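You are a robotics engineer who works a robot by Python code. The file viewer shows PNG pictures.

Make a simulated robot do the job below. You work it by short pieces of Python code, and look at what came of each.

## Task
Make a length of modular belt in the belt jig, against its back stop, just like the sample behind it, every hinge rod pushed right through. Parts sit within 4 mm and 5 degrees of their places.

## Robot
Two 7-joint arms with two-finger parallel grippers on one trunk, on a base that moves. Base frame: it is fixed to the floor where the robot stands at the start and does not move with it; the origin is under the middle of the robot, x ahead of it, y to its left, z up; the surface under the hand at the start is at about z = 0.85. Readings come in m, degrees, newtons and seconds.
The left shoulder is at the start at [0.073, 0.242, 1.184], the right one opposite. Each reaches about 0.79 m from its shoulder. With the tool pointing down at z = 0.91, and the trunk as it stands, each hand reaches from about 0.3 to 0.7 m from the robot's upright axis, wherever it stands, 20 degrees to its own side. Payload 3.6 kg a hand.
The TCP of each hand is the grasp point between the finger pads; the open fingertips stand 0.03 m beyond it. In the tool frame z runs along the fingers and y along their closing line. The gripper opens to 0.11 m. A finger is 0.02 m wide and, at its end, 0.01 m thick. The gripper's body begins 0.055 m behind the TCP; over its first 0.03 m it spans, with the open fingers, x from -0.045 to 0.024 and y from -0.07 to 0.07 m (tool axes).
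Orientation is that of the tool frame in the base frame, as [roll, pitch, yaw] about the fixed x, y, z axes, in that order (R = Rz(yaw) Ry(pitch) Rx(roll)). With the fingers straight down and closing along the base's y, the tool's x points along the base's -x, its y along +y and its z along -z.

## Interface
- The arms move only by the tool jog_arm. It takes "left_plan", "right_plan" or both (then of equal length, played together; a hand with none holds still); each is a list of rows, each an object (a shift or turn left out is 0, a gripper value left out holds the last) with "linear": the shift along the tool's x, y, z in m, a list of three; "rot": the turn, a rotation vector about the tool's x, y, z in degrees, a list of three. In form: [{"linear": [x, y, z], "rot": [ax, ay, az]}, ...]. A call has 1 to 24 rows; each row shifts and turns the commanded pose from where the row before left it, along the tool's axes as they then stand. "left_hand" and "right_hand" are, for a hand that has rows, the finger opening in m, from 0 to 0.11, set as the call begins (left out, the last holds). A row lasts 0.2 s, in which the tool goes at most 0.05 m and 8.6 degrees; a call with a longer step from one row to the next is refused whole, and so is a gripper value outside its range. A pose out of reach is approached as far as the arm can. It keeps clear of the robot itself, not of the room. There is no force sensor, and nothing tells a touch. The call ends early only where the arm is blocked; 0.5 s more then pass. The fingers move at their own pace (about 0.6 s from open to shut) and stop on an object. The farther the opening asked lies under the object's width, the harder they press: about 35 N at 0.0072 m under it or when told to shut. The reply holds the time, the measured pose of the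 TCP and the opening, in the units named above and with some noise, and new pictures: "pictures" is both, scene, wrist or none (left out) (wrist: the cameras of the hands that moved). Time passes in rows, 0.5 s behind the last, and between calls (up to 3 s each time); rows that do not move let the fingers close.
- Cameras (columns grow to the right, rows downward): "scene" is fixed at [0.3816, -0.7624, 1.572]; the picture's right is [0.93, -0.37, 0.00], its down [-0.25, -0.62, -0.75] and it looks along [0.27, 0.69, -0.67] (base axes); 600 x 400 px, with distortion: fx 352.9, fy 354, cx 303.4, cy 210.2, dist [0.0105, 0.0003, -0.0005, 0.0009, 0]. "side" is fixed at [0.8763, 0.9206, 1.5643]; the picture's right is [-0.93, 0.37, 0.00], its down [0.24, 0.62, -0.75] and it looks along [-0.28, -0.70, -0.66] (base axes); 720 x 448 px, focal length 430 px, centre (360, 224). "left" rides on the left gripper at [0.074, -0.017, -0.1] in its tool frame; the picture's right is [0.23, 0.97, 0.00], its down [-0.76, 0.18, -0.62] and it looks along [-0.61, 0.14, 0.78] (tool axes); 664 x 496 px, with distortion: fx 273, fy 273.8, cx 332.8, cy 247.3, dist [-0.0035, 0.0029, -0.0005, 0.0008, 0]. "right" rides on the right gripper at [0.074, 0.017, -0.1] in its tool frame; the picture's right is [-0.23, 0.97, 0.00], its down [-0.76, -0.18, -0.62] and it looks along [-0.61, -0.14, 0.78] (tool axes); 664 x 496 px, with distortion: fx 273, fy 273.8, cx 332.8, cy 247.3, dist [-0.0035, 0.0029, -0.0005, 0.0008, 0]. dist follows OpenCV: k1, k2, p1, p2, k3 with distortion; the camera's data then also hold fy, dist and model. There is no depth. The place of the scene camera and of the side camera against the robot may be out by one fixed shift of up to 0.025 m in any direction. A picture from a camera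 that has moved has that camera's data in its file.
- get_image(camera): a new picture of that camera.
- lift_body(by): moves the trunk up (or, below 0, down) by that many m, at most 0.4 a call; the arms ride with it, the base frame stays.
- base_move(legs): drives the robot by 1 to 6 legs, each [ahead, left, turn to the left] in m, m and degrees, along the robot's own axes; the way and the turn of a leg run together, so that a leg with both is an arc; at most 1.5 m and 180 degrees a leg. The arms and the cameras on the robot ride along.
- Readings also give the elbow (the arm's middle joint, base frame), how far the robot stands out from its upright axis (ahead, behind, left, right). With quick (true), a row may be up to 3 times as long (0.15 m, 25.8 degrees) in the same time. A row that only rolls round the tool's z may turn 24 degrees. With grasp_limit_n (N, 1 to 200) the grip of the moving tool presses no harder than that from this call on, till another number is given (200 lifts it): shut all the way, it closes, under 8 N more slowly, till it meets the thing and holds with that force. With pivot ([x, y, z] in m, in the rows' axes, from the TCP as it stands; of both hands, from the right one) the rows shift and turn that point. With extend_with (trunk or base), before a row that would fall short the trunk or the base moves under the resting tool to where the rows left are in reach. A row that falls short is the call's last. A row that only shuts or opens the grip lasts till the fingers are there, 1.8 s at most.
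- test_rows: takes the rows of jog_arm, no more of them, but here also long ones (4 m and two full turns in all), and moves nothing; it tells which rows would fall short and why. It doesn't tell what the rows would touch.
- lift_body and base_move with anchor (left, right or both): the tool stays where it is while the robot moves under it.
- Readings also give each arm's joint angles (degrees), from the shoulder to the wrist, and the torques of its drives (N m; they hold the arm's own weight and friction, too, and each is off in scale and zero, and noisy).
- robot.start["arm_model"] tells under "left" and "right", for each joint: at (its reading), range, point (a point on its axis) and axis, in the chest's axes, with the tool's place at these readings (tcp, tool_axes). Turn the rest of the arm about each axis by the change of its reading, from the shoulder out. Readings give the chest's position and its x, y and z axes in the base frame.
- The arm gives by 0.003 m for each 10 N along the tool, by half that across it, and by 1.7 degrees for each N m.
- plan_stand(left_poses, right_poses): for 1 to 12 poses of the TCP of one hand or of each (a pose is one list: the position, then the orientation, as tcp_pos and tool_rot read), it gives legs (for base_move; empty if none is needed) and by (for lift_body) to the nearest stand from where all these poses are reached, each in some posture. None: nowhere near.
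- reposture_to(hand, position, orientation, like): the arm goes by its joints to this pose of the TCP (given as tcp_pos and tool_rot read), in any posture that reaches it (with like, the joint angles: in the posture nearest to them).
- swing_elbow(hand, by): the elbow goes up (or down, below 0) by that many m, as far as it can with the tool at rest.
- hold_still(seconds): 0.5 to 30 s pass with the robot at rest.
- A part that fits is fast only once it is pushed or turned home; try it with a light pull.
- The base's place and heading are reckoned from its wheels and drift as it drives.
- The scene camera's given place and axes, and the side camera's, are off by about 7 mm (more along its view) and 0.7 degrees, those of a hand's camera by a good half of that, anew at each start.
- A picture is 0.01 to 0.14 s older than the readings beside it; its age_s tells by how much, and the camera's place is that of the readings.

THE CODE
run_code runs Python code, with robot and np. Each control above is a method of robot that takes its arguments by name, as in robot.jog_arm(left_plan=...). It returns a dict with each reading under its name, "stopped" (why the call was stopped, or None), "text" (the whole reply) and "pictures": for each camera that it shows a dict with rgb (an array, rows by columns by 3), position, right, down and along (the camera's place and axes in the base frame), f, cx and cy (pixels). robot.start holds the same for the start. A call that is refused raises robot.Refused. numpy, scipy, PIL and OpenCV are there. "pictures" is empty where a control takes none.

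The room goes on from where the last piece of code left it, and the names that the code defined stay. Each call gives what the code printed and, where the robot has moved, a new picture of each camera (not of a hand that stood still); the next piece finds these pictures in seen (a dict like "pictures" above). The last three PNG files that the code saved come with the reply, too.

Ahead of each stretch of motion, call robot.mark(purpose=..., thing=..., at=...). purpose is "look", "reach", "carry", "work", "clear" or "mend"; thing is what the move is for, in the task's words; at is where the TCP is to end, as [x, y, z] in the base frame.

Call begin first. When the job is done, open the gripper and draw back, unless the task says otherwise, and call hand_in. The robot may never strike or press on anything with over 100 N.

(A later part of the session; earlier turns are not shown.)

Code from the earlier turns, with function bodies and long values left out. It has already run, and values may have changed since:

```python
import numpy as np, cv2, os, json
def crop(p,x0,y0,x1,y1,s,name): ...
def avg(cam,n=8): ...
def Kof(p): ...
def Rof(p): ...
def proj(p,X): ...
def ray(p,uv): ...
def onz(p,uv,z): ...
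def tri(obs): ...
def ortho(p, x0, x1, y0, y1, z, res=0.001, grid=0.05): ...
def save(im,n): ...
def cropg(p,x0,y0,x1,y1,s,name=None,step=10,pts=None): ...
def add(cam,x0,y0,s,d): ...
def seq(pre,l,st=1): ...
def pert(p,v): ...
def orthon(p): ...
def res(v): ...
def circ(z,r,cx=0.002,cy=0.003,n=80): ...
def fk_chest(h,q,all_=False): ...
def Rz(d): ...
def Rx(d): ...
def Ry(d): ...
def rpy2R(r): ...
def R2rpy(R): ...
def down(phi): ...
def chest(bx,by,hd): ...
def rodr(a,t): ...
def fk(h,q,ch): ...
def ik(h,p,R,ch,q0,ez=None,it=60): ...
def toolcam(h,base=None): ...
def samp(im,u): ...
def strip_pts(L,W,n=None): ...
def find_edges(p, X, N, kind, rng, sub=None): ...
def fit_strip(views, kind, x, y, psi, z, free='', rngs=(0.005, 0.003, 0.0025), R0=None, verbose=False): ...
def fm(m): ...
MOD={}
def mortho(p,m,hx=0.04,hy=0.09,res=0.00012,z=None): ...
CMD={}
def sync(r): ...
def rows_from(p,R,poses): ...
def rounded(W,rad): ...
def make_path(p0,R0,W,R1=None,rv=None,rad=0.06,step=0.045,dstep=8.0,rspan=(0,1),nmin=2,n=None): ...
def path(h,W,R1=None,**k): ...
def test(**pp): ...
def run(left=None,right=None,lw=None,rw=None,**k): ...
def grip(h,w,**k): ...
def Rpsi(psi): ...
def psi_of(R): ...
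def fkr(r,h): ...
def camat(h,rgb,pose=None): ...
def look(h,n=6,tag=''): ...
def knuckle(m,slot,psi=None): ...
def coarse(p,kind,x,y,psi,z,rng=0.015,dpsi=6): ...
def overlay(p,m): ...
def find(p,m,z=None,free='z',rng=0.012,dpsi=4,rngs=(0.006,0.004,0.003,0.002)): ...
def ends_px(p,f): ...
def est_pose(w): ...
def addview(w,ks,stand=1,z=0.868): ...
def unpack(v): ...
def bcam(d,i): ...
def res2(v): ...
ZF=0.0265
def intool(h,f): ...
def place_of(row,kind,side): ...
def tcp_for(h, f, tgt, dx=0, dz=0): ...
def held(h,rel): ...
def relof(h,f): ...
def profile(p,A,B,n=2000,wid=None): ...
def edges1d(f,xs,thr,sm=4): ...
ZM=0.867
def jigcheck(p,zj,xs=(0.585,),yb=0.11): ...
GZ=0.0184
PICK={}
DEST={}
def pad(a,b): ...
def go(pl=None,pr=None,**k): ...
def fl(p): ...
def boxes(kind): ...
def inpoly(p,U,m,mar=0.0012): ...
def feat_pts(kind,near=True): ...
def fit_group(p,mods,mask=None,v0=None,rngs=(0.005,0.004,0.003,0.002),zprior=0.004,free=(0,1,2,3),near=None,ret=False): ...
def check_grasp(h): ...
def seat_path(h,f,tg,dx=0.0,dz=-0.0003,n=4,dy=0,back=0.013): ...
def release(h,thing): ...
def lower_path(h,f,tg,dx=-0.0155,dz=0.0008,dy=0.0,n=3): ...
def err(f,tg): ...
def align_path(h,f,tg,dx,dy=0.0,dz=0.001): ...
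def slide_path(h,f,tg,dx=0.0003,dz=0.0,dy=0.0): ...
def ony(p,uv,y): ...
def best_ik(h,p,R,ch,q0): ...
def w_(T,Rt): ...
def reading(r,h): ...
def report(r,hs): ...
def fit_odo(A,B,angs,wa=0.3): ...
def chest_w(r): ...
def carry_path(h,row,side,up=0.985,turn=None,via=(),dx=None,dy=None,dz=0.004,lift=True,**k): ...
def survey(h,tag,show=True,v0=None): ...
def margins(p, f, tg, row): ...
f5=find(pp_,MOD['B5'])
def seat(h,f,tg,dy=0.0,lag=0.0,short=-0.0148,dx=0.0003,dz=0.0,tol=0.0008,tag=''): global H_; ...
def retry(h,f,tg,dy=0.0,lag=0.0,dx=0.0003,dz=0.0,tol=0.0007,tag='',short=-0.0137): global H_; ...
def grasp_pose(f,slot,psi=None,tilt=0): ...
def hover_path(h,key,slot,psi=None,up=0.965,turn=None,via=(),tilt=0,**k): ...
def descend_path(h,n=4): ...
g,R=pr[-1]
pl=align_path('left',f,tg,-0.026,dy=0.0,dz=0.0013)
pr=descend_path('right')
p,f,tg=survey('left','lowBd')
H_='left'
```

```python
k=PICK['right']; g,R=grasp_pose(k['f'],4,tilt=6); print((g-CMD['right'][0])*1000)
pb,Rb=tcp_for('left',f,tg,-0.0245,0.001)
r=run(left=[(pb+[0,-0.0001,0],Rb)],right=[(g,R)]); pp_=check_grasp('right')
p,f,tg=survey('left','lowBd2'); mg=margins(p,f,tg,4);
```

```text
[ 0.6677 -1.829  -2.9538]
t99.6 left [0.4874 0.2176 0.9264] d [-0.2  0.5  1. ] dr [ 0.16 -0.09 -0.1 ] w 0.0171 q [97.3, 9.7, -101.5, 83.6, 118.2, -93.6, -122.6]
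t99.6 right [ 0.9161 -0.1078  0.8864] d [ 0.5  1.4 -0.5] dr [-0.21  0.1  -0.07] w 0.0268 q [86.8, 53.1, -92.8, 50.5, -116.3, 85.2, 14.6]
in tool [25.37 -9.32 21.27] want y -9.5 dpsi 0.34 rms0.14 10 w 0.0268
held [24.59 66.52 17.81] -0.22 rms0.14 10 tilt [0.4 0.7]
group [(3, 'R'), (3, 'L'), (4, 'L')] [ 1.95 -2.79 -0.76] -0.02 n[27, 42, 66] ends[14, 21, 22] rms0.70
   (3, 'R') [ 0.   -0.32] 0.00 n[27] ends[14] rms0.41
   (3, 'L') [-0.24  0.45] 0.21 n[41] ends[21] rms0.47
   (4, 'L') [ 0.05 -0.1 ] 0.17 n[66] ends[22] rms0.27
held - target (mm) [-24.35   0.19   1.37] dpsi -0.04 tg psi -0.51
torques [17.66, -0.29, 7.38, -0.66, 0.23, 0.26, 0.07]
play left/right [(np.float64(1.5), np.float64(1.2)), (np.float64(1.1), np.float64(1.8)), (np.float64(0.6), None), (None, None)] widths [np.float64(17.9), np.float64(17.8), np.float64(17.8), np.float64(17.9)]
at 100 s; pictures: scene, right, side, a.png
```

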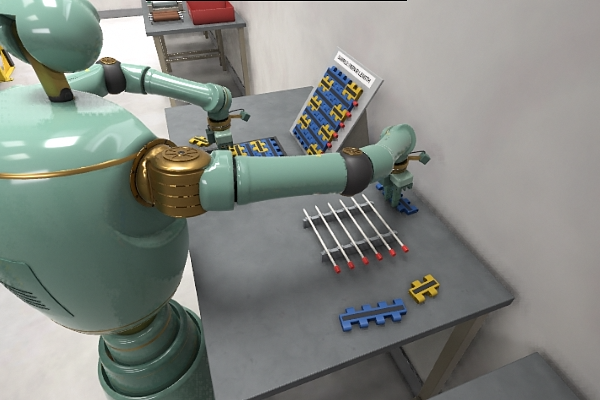

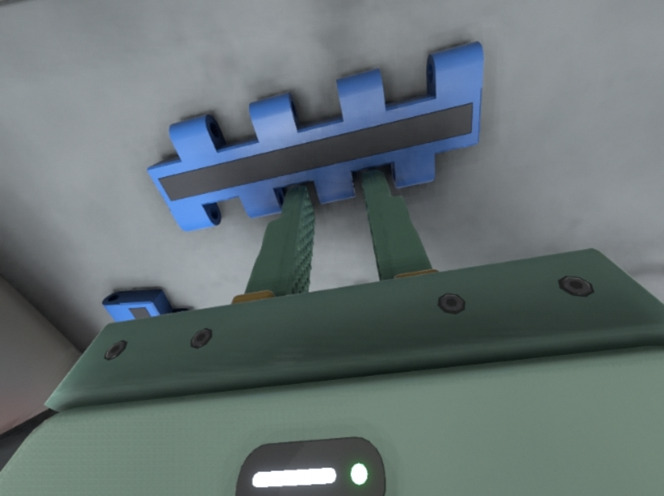

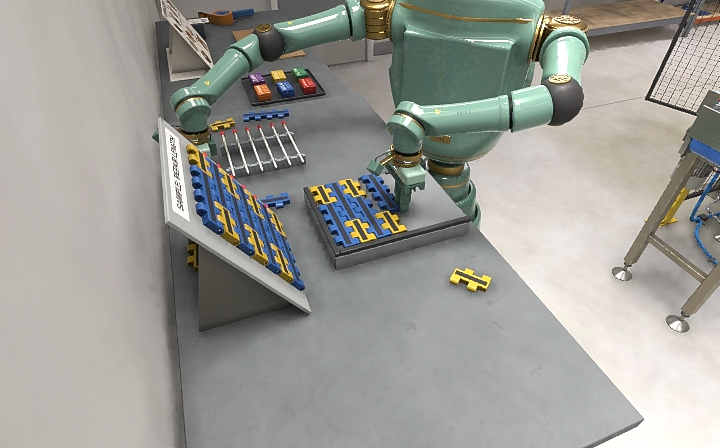

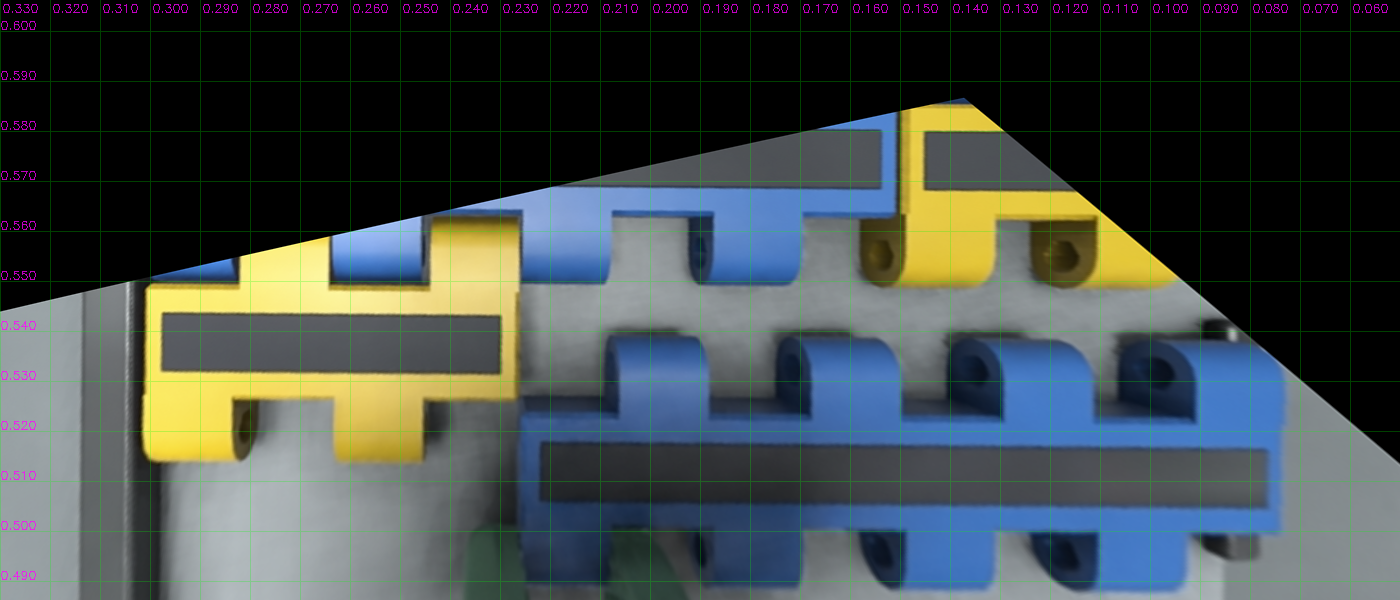

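```python
pl=slide_path('left',f,tg,dx=0.0,dy=0.0001,dz=0.0009)
robot.mark(purpose='carry',thing='long blue module to row 4 of the belt jig',at=fl(pl[-1][0]))
r=run(left=pl,right=[tuple(CMD['right'])],rw=0.009); pp_=check_grasp('right')
p,f,tg=survey('left','inBd')
```

```text
t100.8 left [0.5108 0.2178 0.9257] d [-1.   1.   0.7] dr [ 0.15 -0.07 -0.06] w 0.0171 q [96.2, 5.5, -100.5, 75.7, 119.0, -94.7, -125.7]
t100.8 right [ 0.9162 -0.1079  0.8868] d [ 0.6  1.3 -0.1] dr [-0.2   0.15 -0.09] w 0.0167 q [86.9, 53.0, -92.9, 50.3, -116.3, 85.3, 14.5]
in tool [26.06 -9.76 21.51] want y -9.5 dpsi 0.28 rms0.15 10 w 0.0167
held [22.94 66.85 17.41] -1.58 rms0.12 10 tilt [0.2 0.9]
group [(3, 'R'), (3, 'L'), (4, 'L')] [ 2.35 -3.3  -0.46] 0.06 n[39, 105, 66] ends[6, 22, 22] rms0.63
   (3, 'R') [-0.   -0.36] 0.13 n[38] ends[6] rms0.28
   (3, 'L') [-0.07  0.51] 0.14 n[105] ends[22] rms0.42
   (4, 'L') [ 0.2  -0.22] 0.03 n[66] ends[22] rms0.21
held - target (mm) [-2.    0.33  1.  ] dpsi -1.38 tg psi -0.49
torques [16.08, -1.34, 7.17, -0.05, 0.31, 0.49, 0.0]
at 101 s; pictures: scene, right, left, side, a.png
```

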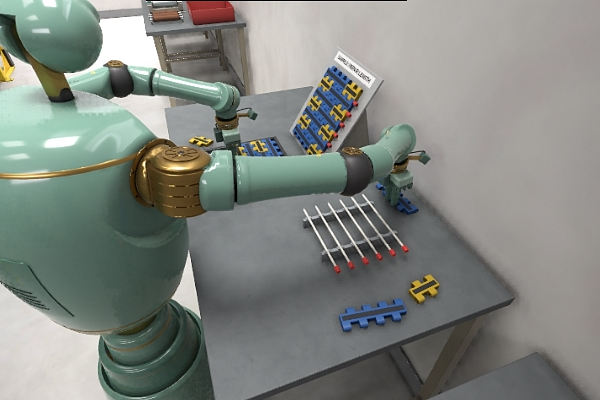

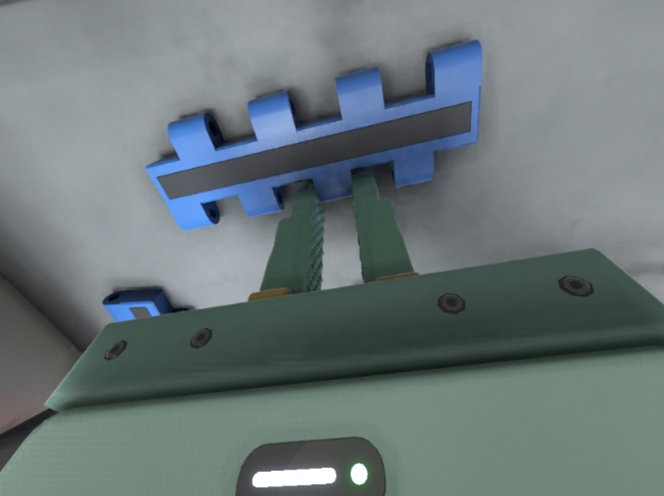

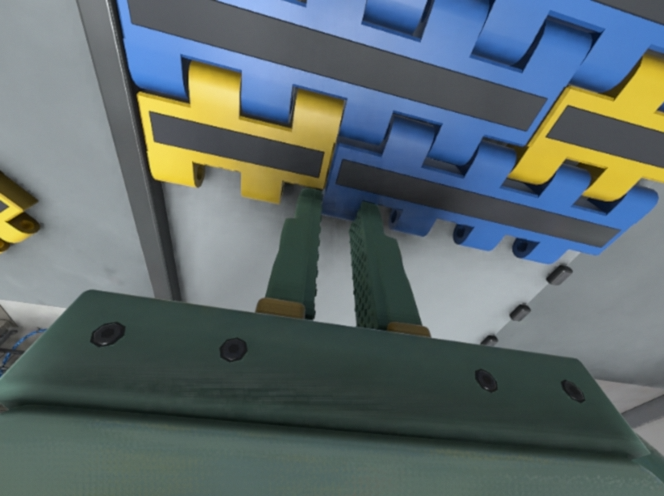

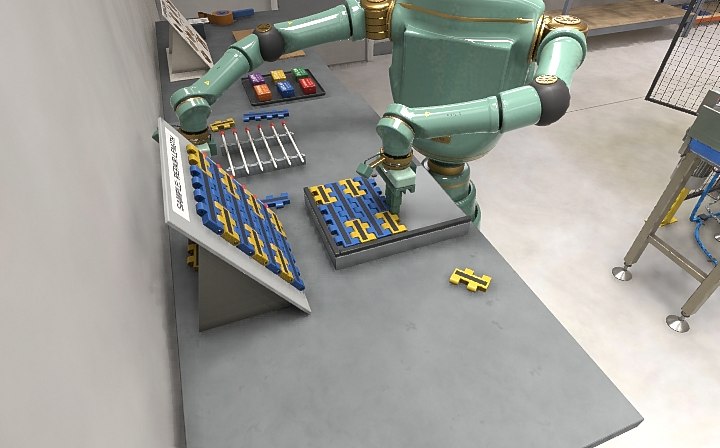

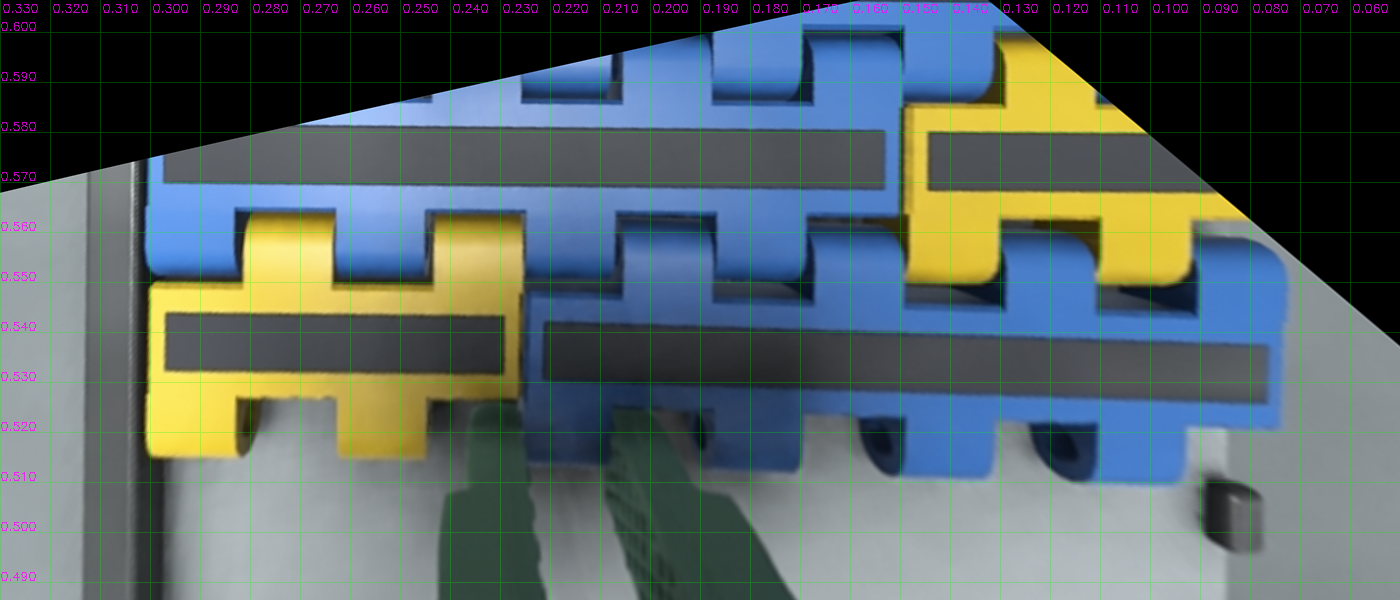

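```python
pb,Rb=tcp_for('left',f,dict(tg,psi=tg['psi']+0.3),0.0003,0.0009); print((pb-CMD['left'][0])*1000)
r=run(left=path('left',[pb+[0,0.0004,0]],Rb,n=2))
p,f,tg=survey('left','inBd2')
```

```text
[ 0.3432 -1.0354 -0.1009]
t101.4 left [0.5113 0.2166 0.9255] d [-0.9  0.5  0.7] dr [ 0.31  0.03 -0.41] w 0.0171 q [96.4, 5.3, -100.7, 75.6, 119.1, -94.6, -124.3]
held [23.08 66.8  17.17] -1.56 rms0.11 10 tilt [0.1 1. ]
group [(3, 'R'), (3, 'L'), (4, 'L')] [ 2.87 -2.86 -0.6 ] 0.47 n[40, 104, 66] ends[5, 21, 22] rms0.66
   (3, 'R') [-0.01 -0.38] 0.11 n[40] ends[5] rms0.28
   (3, 'L') [-0.08  0.6 ] 0.15 n[104] ends[21] rms0.46
   (4, 'L') [ 0.2  -0.15] 0.02 n[66] ends[22] rms0.19
held - target (mm) [0.19 0.29 1.27] dpsi -0.09 tg psi -0.08
torques [16.84, -2.53, 7.08, -0.03, 0.7, 0.46, 0.08]
at 101 s; pictures: scene, side, a.png
```

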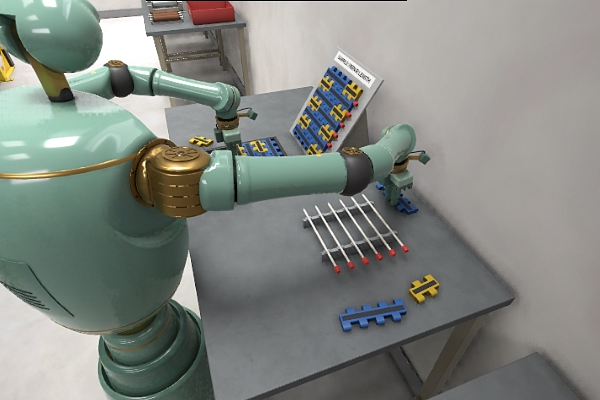

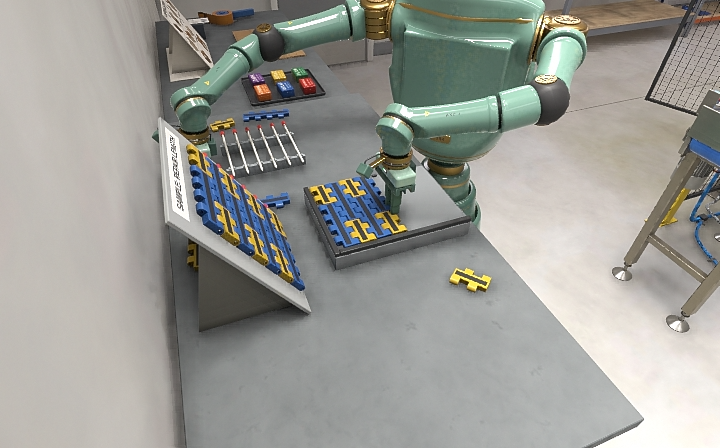

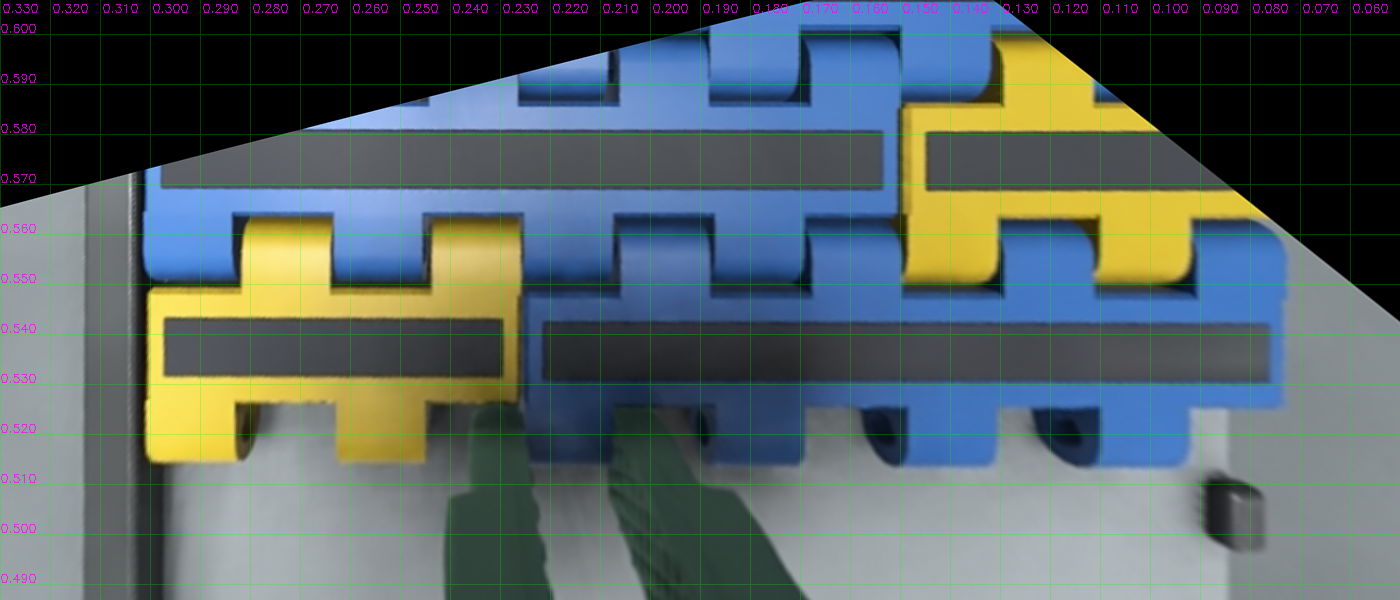

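```python
p,f,tg=release('left','long blue module in row 4')
save(ortho(p,tg['x']-0.05,tg['x']+0.07,0.05,0.33,tg['z'],0.0002,0.01),'a.png')
```

```text
t101.9 left [0.5116 0.2142 0.9251] d [-0.6 -1.9  0.3] dr [ 0.31 -0.    0.06] w 0.0272 q [96.4, 5.1, -100.8, 75.7, 119.1, -94.5, -123.6]
held [22.49 64.69 16.73] -1.82 rms0.11 10 tilt [0.1 1. ]
group [(3, 'R'), (3, 'L'), (4, 'L')] [ 1.69 -1.14 -0.1 ] -0.08 n[42, 102, 66] ends[5, 20, 22] rms0.67
   (3, 'R') [-0.02 -0.42] 0.11 n[41] ends[5] rms0.28
   (3, 'L') [-0.08  0.63] 0.15 n[102] ends[20] rms0.48
   (4, 'L') [ 0.2  -0.15] 0.02 n[66] ends[22] rms0.21
held - target (mm) [0.36 0.31 1.21] dpsi 0.20 tg psi -0.63
torques [17.15, -0.15, 6.5, -0.57, 0.0, -0.1, 0.07]
at 102 s; pictures: scene, left, side, a.png
```

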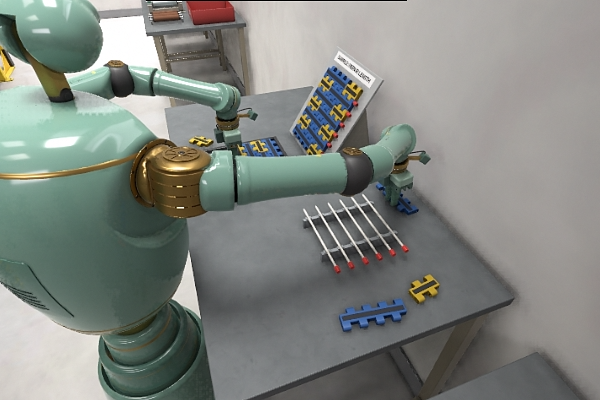

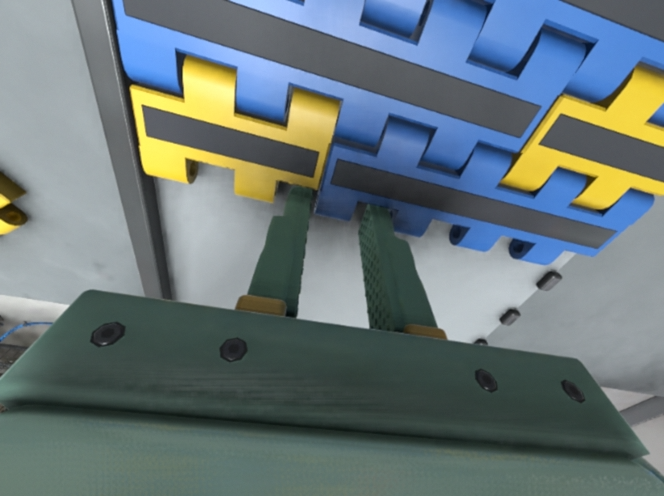

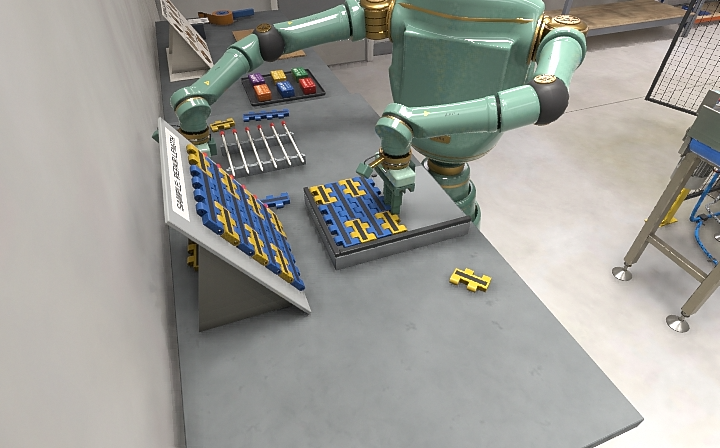

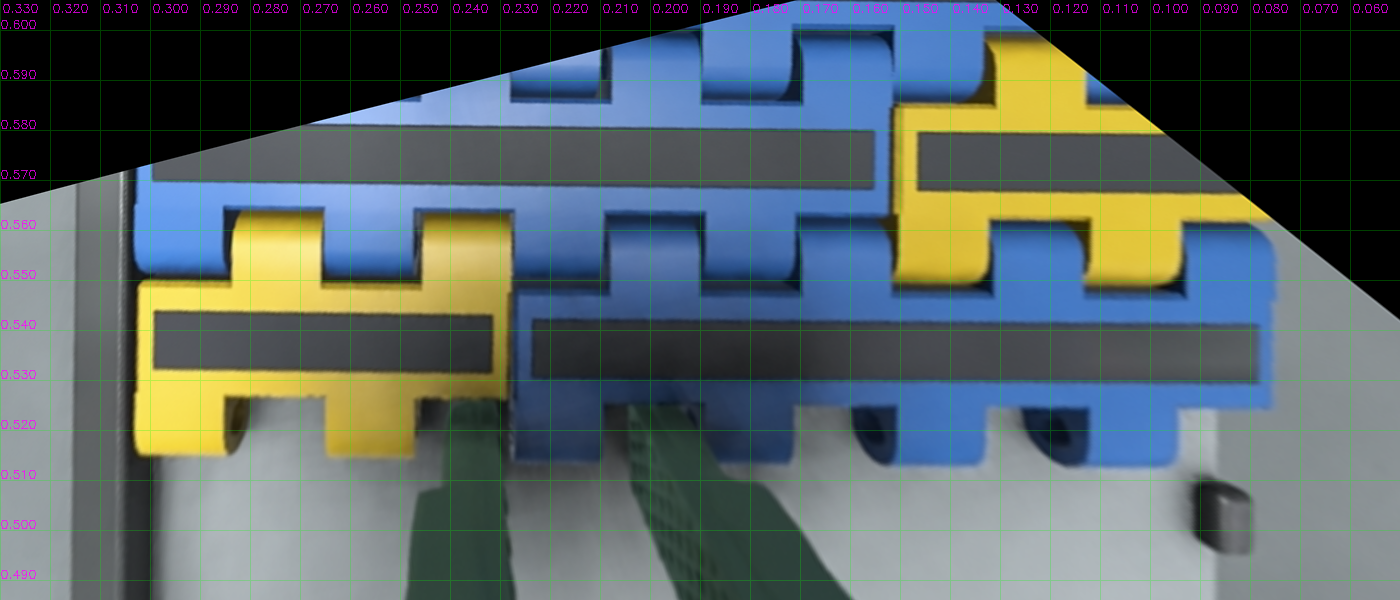

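```python
pl=hover_path('left','Ya',2)
pr=carry_path('right',5,'L',dy=-0.0065,via=[[0.68,-0.03,0.985]]); print(len(pl),len(pr))
robot.mark(purpose='carry',thing='long blue module to row 5 of the belt jig',at=fl(DEST['right'][2]))
r=go(pl,pr)
p,f,tg=survey('right','preB5')
```

```text
9 21
t106.6 left [0.4219 0.4243 0.9258] d [ 0.2 -0.9 -1.6] dr [ 0.02 -0.19  0.02] w 0.0272 q [97.8, 28.1, -104.0, 70.6, 121.5, -91.1, -116.6]
t106.6 right [0.4506 0.2161 0.9303] d [ 0.8  2.5 -0.5] dr [-0.12  0.07  0.06] w 0.0167 q [91.0, 4.5, -94.0, 86.0, -135.8, 107.6, 93.1]
held [26.07 -9.73 21.55] 0.28 rms0.15 10 tilt [-0.1  2.7]
group [(4, 'L'), (4, 'R')] [ 0.61 -5.67  0.14] -0.09 n[49, 10] ends[18, 10] rms0.26
   (4, 'L') [-0.   -0.05] 0.01 n[49] ends[18] rms0.26
   (4, 'R') [0.   0.04] 0.00 n[10] ends[10] rms0.07
held - target (mm) [-19.53  -0.95   4.82] dpsi 0.07 tg psi -0.75
torques [11.22, -1.06, 8.75, 0.53, -0.18, -0.08, 0.01]
at 107 s; pictures: scene, right, left, side, a.png
```

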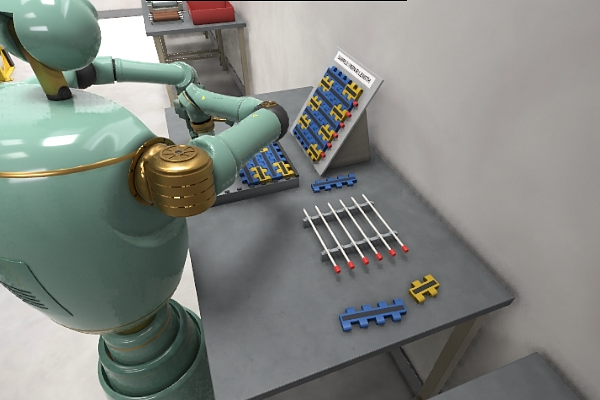

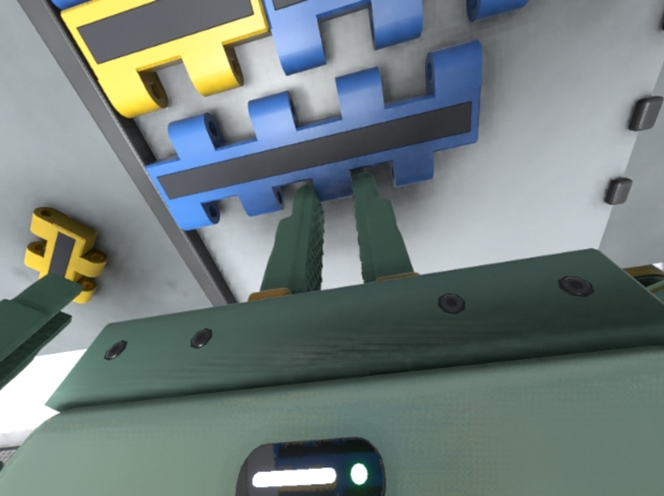

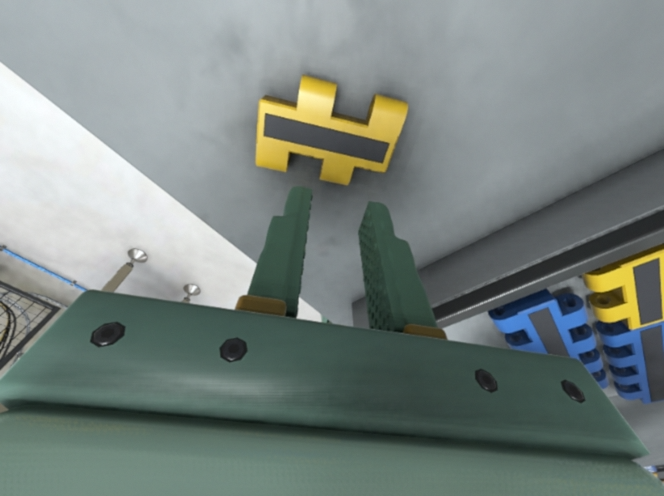

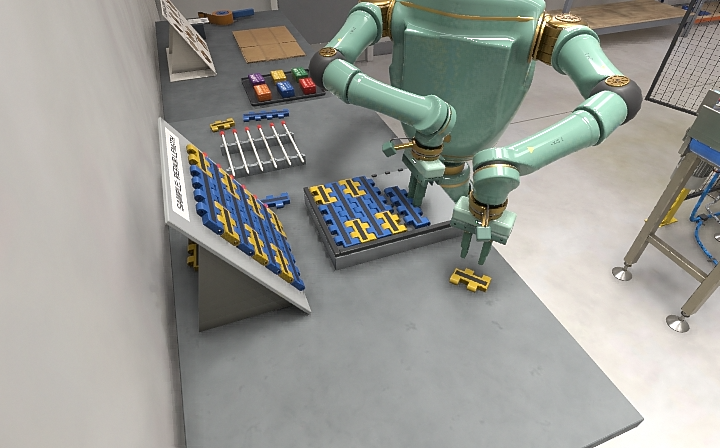

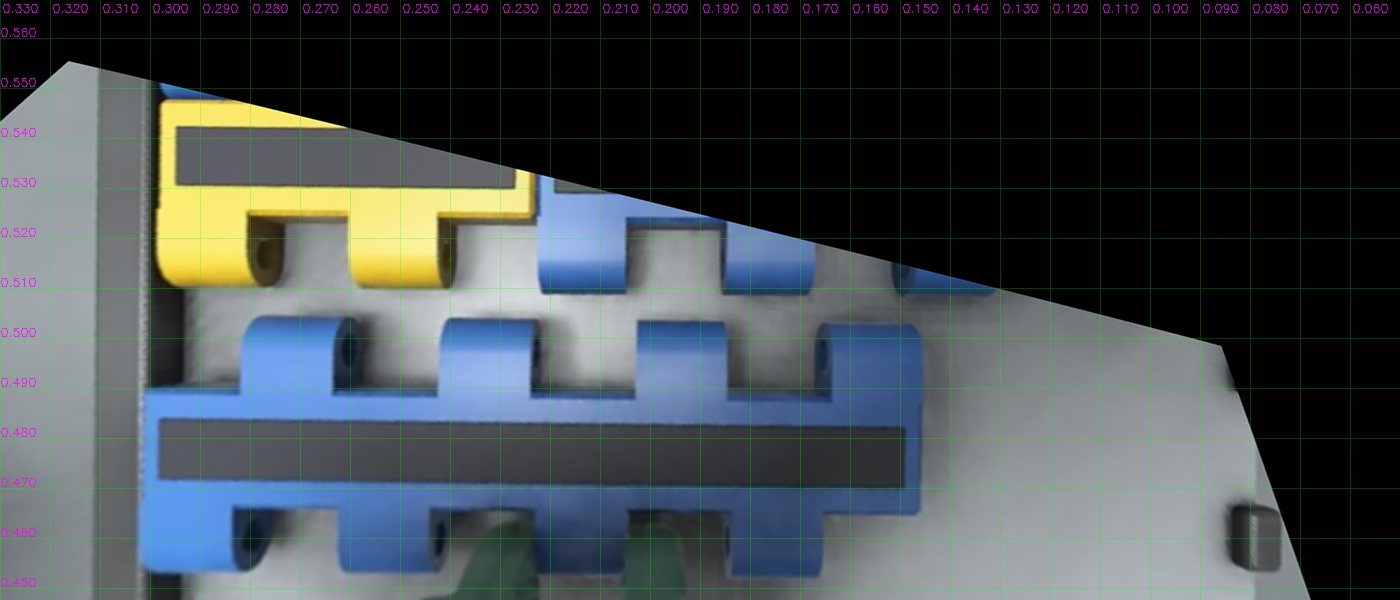

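```python
pr=align_path('right',f,tg,-0.0152,dy=0.0005,dz=0.0012); pl=descend_path('left')
r=go(pl,pr); pp_=check_grasp('left')
p,f,tg=survey('right','lowB5'); H_='right'; margins(p,f,tg,5);
```

```text
hover Ya Y x0.4339 y0.4488 z0.8689 psi38.54 L0.0679 W0.0118 tilt[0. 0.] rms0.07 n54/10 vs map [-0.7  1.1 -0. ]
t107.7 left [0.421  0.4255 0.8871] d [-0.  -0.9 -0.8] dr [-0.06 -0.15  0.03] w 0.0272 q [93.2, 27.1, -103.5, 67.9, 117.5, -87.5, -119.0]
t107.7 right [0.4535 0.2176 0.9271] d [-0.5  2.6 -0.1] dr [-0.07 -0.    0.05] w 0.0167 q [90.7, 4.7, -94.2, 85.6, -136.0, 107.1, 92.9]
in tool [24.91 -9.51 20.1 ] want y -9.5 dpsi 0.02 rms0.11 10 w 0.0272
held [26.06 -9.75 21.56] 0.28 rms0.15 10 tilt [-0.   2.9]
group [(4, 'L'), (4, 'R')] [ 2.24 -4.35 -0.01] -0.22 n[53, 15] ends[19, 12] rms0.53
   (4, 'L') [ 0.02 -0.05] 0.12 n[53] ends[19] rms0.28
   (4, 'R') [0.   0.05] 0.00 n[15] ends[12] rms0.87
held - target (mm) [-16.73  -0.92   1.34] dpsi 0.03 tg psi -0.78
torques [11.09, -1.45, 8.71, 0.42, -0.13, -0.05, -0.03]
play left/right [(np.float64(2.0), np.float64(0.6)), (np.float64(1.8), np.float64(0.2)), (np.float64(2.1), np.float64(0.3)), (np.float64(2.0), None)] widths [np.float64(18.1), np.float64(17.8), np.float64(17.8), np.float64(17.9)]
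at 108 s; pictures: scene, right, left, side, a.png
```

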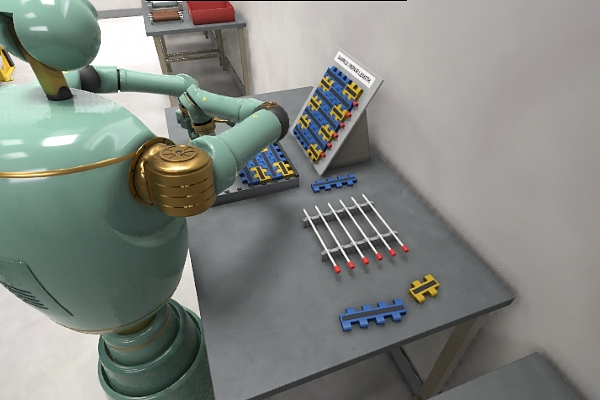

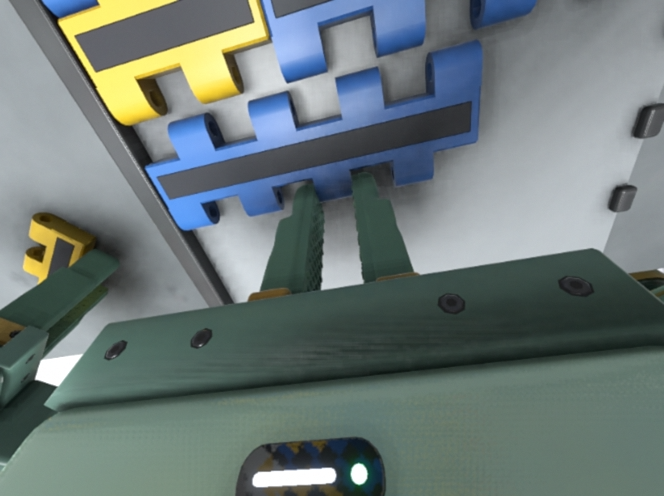

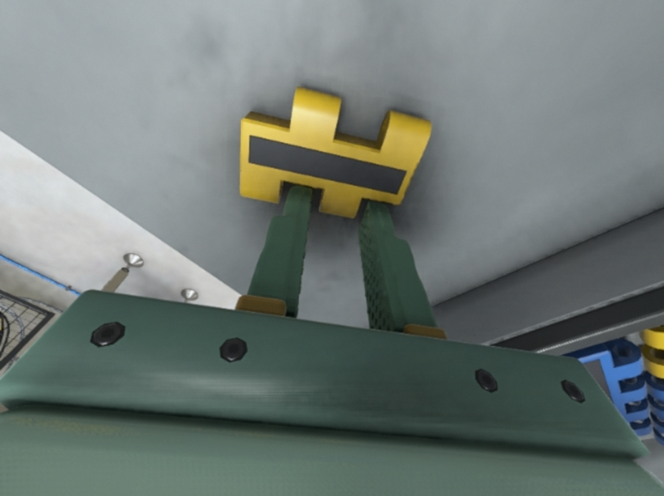

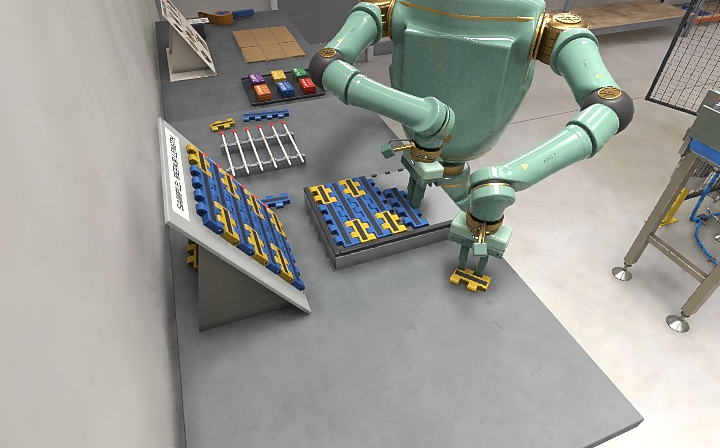

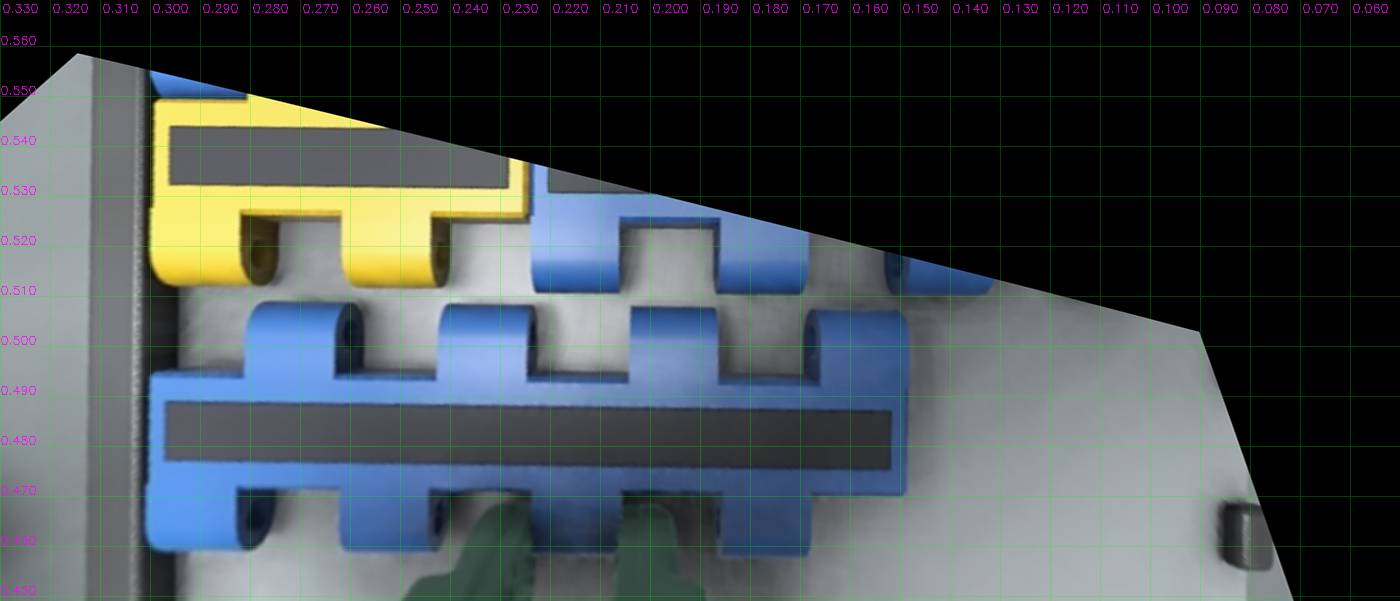

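```python
pb,Rb=tcp_for('right',f,tg,-0.0148,0.001)
r=run(left=[(CMD['left'][0]+[0.0003,0.0002,-0.0016],CMD['left'][1])],right=[(pb+[0,0.0005,0],Rb)])
p,f,tg=survey('right','lowB5b'); mg=margins(p,f,tg,5); e=err(f,tg)
if -0.0004<e[1]<0.0008:
    r=run(left=[tuple(CMD['left'])],right=slide_path('right',f,tg,dx=0.0002,dy=0.0005,dz=0.0002),lw=0.009); pp_=check_grasp('left')
    p,f,tg=survey('right','inB5')
```

```text
t108.2 left [0.4213 0.4257 0.8866] d [-0.  -0.8  0.4] dr [ 0.04 -0.18  0.08] w 0.0272 q [93.1, 27.1, -103.5, 67.7, 117.3, -87.4, -119.1]
t108.2 right [0.4566 0.2171 0.9262] d [ 0.6  0.7 -0.6] dr [-0.18 -0.02  0.06] w 0.0167 q [90.7, 4.8, -94.3, 85.2, -135.9, 107.0, 92.5]
held [26.06 -9.74 21.56] 0.28 rms0.15 10 tilt [-0.1  2.8]
group [(4, 'L'), (4, 'R')] [ 1.26 -3.71  0.42] -0.43 n[59, 23] ends[21, 16] rms0.51
   (4, 'L') [ 0.06 -0.04] 0.36 n[59] ends[21] rms0.28
   (4, 'R') [0.   0.06] 0.00 n[23] ends[16] rms0.58
held - target (mm) [-13.69  -0.26   0.57] dpsi -0.03 tg psi -0.75
torques [10.68, -1.11, 8.6, 0.48, -0.09, -0.11, -0.05]
play left/right [(np.float64(1.1), np.float64(1.3)), (np.float64(1.0), np.float64(0.9)), (np.float64(1.4), np.float64(1.0)), (np.float64(1.4), None)] widths [np.float64(18.1), np.float64(17.9), np.float64(17.9), np.float64(17.8)]
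t109.1 left [0.4215 0.4249 0.886 ] d [ 0.1 -1.7 -0.2] dr [-0.02 -0.11  0.08] w 0.0169 q [93.0, 27.0, -103.5, 67.7, 117.3, -87.4, -119.0]
t109.1 right [0.4704 0.2167 0.9271] d [ 0.5 -0.3  0.7] dr [-0.13  0.01  0.14] w 0.0167 q [90.9, 6.2, -94.3, 84.6, -135.4, 106.4, 90.7]
in tool [24.64 -9.68 18.82] want y -9.5 dpsi 0.67 rms0.10 10 w 0.0169
held [26.06 -9.75 21.58] 0.28 rms0.15 10 tilt [-0.1  2.8]
group [(4, 'L'), (4, 'R')] [ 0.93 -2.52 -0.5 ] -0.17 n[57, 53] ends[13, 15] rms0.34
   (4, 'L') [ 0.03 -0.16] 0.17 n[57] ends[13] rms0.28
   (4, 'R') [0.05 0.08] 0.15 n[53] ends[15] rms0.23
held - target (mm) [ 0.36 -0.5   1.11] dpsi -0.07 tg psi -0.67
torques [11.23, -1.3, 8.93, 0.43, -0.05, -0.1, -0.07]
at 109 s; pictures: scene, right, left, side, a.png
```

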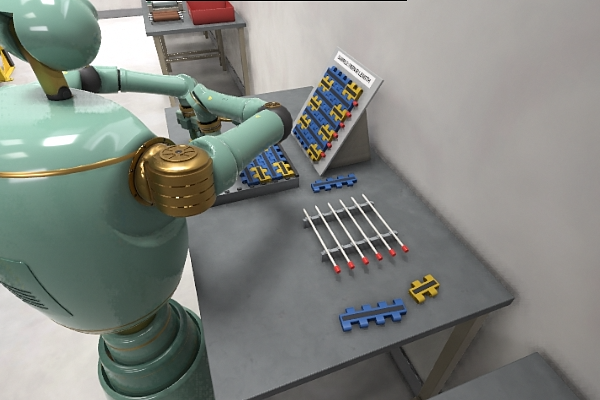

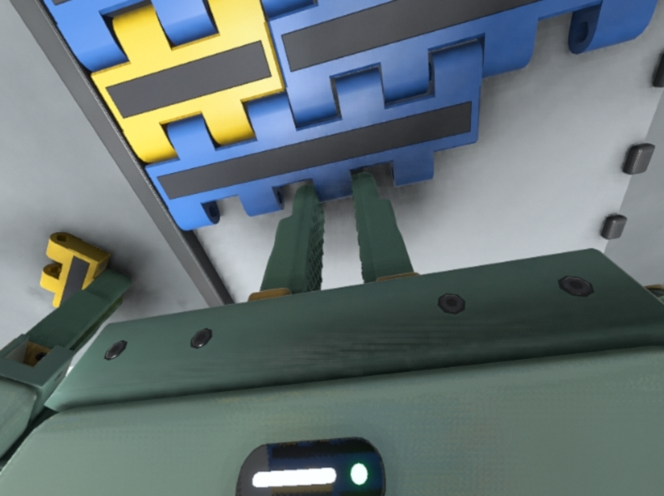

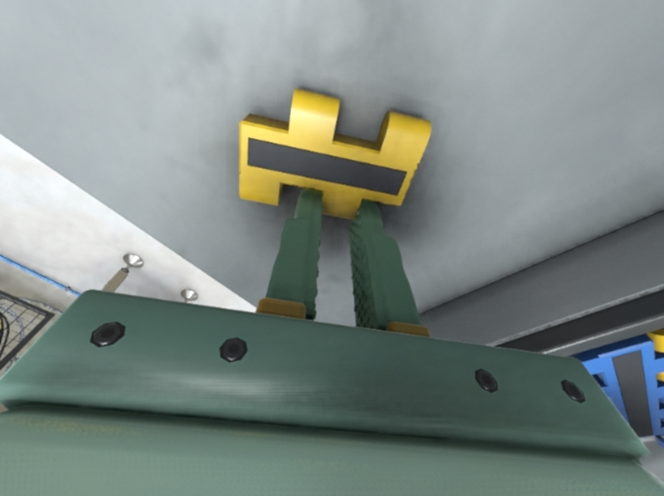

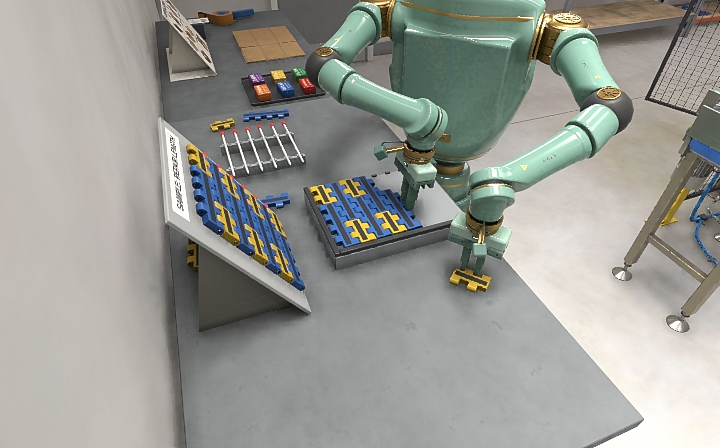

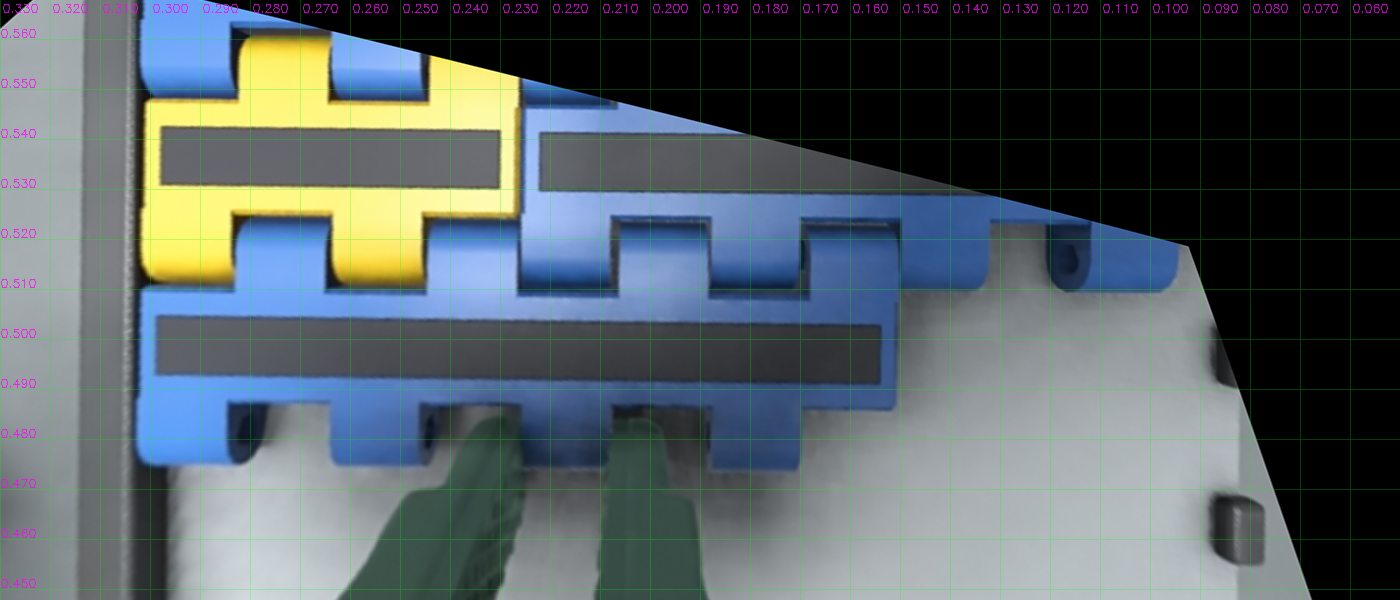

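```python
r=run(right=[(CMD['right'][0]+[-0.0001,0.0012,-0.001],CMD['right'][1])])
p,f,tg=survey('right','inB5b',show=False)
e=err(f,tg)
if e[1]>0.0001 and abs(e[0])<0.0008:
    release('right','long blue module in row 5')
    pr=hover_path('right','Y2',2); print(len(pr))
    robot.mark(purpose='reach',thing='short yellow module for row 5',at=fl(PICK['right']['g']))
    r=go(None,pr)
    pr=descend_path('right'); r=go(None,pr); pp_=check_grasp('right')
```

```text
t109.6 right [0.4702 0.2184 0.926 ] d [0.4 0.2 0.6] dr [-0.09 -0.    0.12] w 0.0167 q [90.9, 6.0, -94.3, 84.3, -135.4, 106.3, 90.7]
held [26.06 -9.74 21.57] 0.28 rms0.15 10 tilt [-0.1  2.7]
group [(4, 'L'), (4, 'R')] [ 1.54 -2.2  -0.82] -0.17 n[57, 52] ends[13, 17] rms0.33
   (4, 'L') [ 0.03 -0.15] 0.17 n[57] ends[13] rms0.27
   (4, 'R') [0.07 0.08] 0.17 n[52] ends[17] rms0.24
held - target (mm) [-0.35  0.36  0.44] dpsi -0.08 tg psi -0.67
torques [10.96, -1.55, 8.53, 0.13, -0.17, -0.08, -0.02]
t110.3 right [0.4704 0.2184 0.926 ] d [0.6 0.2 0.5] dr [-0.14 -0.    0.17] w 0.0265 q [90.9, 6.0, -94.3, 84.3, -135.4, 106.3, 90.6]
held [26.15 -9.85 21.59] 0.22 rms0.15 10 tilt [-0.1  2.9]
group [(4, 'L'), (4, 'R')] [ 1.28 -2.21 -0.69] -0.18 n[57, 53] ends[13, 17] rms0.35
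   (4, 'L') [ 0.03 -0.16] 0.17 n[57] ends[13] rms0.30
   (4, 'R') [0.06 0.08] 0.16 n[53] ends[17] rms0.22
held - target (mm) [0.   0.46 0.29] dpsi -0.12 tg psi -0.69
torques [10.64, -0.99, 8.36, 0.47, -0.13, -0.09, -0.02]
20
t115.4 right [ 0.8131 -0.3877  0.9273] d [ 2.3  0.9 -0.1] dr [ 0.23  0.   -0.06] w 0.0265 q [85.3, 100.9, -92.6, 85.3, -112.1, 88.9, 85.3]
hover Y2 Y x0.8209 y-0.4122 z0.8675 psi-83.70 L0.0679 W0.0118 tilt[0. 0.] rms0.08 n54/10 vs map [-2.1 -0.8 -0.3]
t116.6 right [ 0.8097 -0.3867  0.8859] d [ 0.8  2.7 -0.6] dr [0.24 0.11 0.3 ] w 0.0265 q [83.2, 98.8, -98.4, 84.1, -107.1, 79.1, 89.1]
in tool [ 26.6  -10.45  18.69] want y -9.5 dpsi -0.33 rms0.09 10 w 0.0265
at 117 s; pictures: scene, right, side
```

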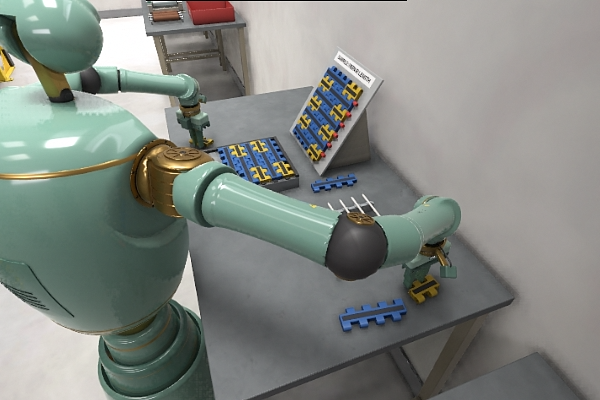

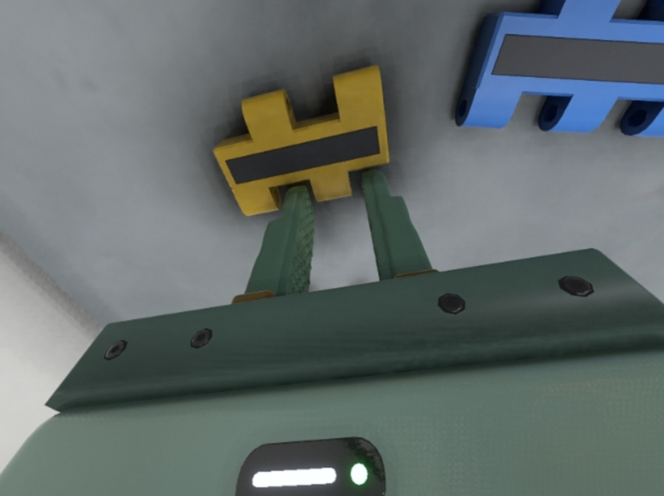

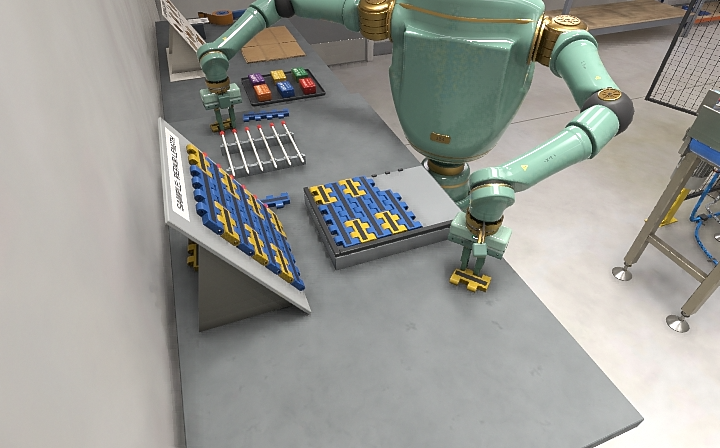

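```python
r=grip('right',0.009); pp_=check_grasp('right')
pr=carry_path('right',5,'R',dy=0.003); print(len(pr))
robot.mark(purpose='carry',thing='short yellow module to row 5 of the belt jig',at=fl(DEST['right'][2]))
r=go(None,pr)
p,f,tg=survey('right','preY2',v0=[0.001,-0.003,0,0])
```

```text
t117.1 right [ 0.8097 -0.3878  0.887 ] d [0.8 1.6 0.6] dr [0.24 0.09 0.28] w 0.0166 q [83.2, 98.9, -98.3, 84.0, -107.1, 79.2, 88.9]
in tool [26.44 -9.68 18.59] want y -9.5 dpsi 0.57 rms0.10 10 w 0.0166
22
t122.7 right [0.4407 0.1105 0.9292] d [ 0.7  1.1 -1.4] dr [0.15 0.14 0.19] w 0.0166 q [86.5, 21.9, -90.6, 114.1, -137.2, 109.2, 102.5]
held [26.42 -9.69 18.63] 0.56 rms0.10 10 tilt [0.  1.2]
group [(4, 'R'), (5, 'L'), (4, 'L')] [ 0.75 -3.92  1.58] -0.28 n[32, 87, 0] ends[17, 23, 0] rms0.27
   (4, 'R') [ 0.   -0.09] 0.00 n[32] ends[17] rms0.31
   (5, 'L') [0.01 0.13] 0.06 n[87] ends[23] rms0.17
   (4, 'L') [0. 0.] 0.00 n[0] ends[0] rms0.00
held - target (mm) [-29.69   6.61   3.38] dpsi 0.22 tg psi -0.90
torques [9.54, -0.69, 8.76, 0.99, 0.1, 0.02, -0.02]
at 123 s; pictures: scene, right, side, a.png
```

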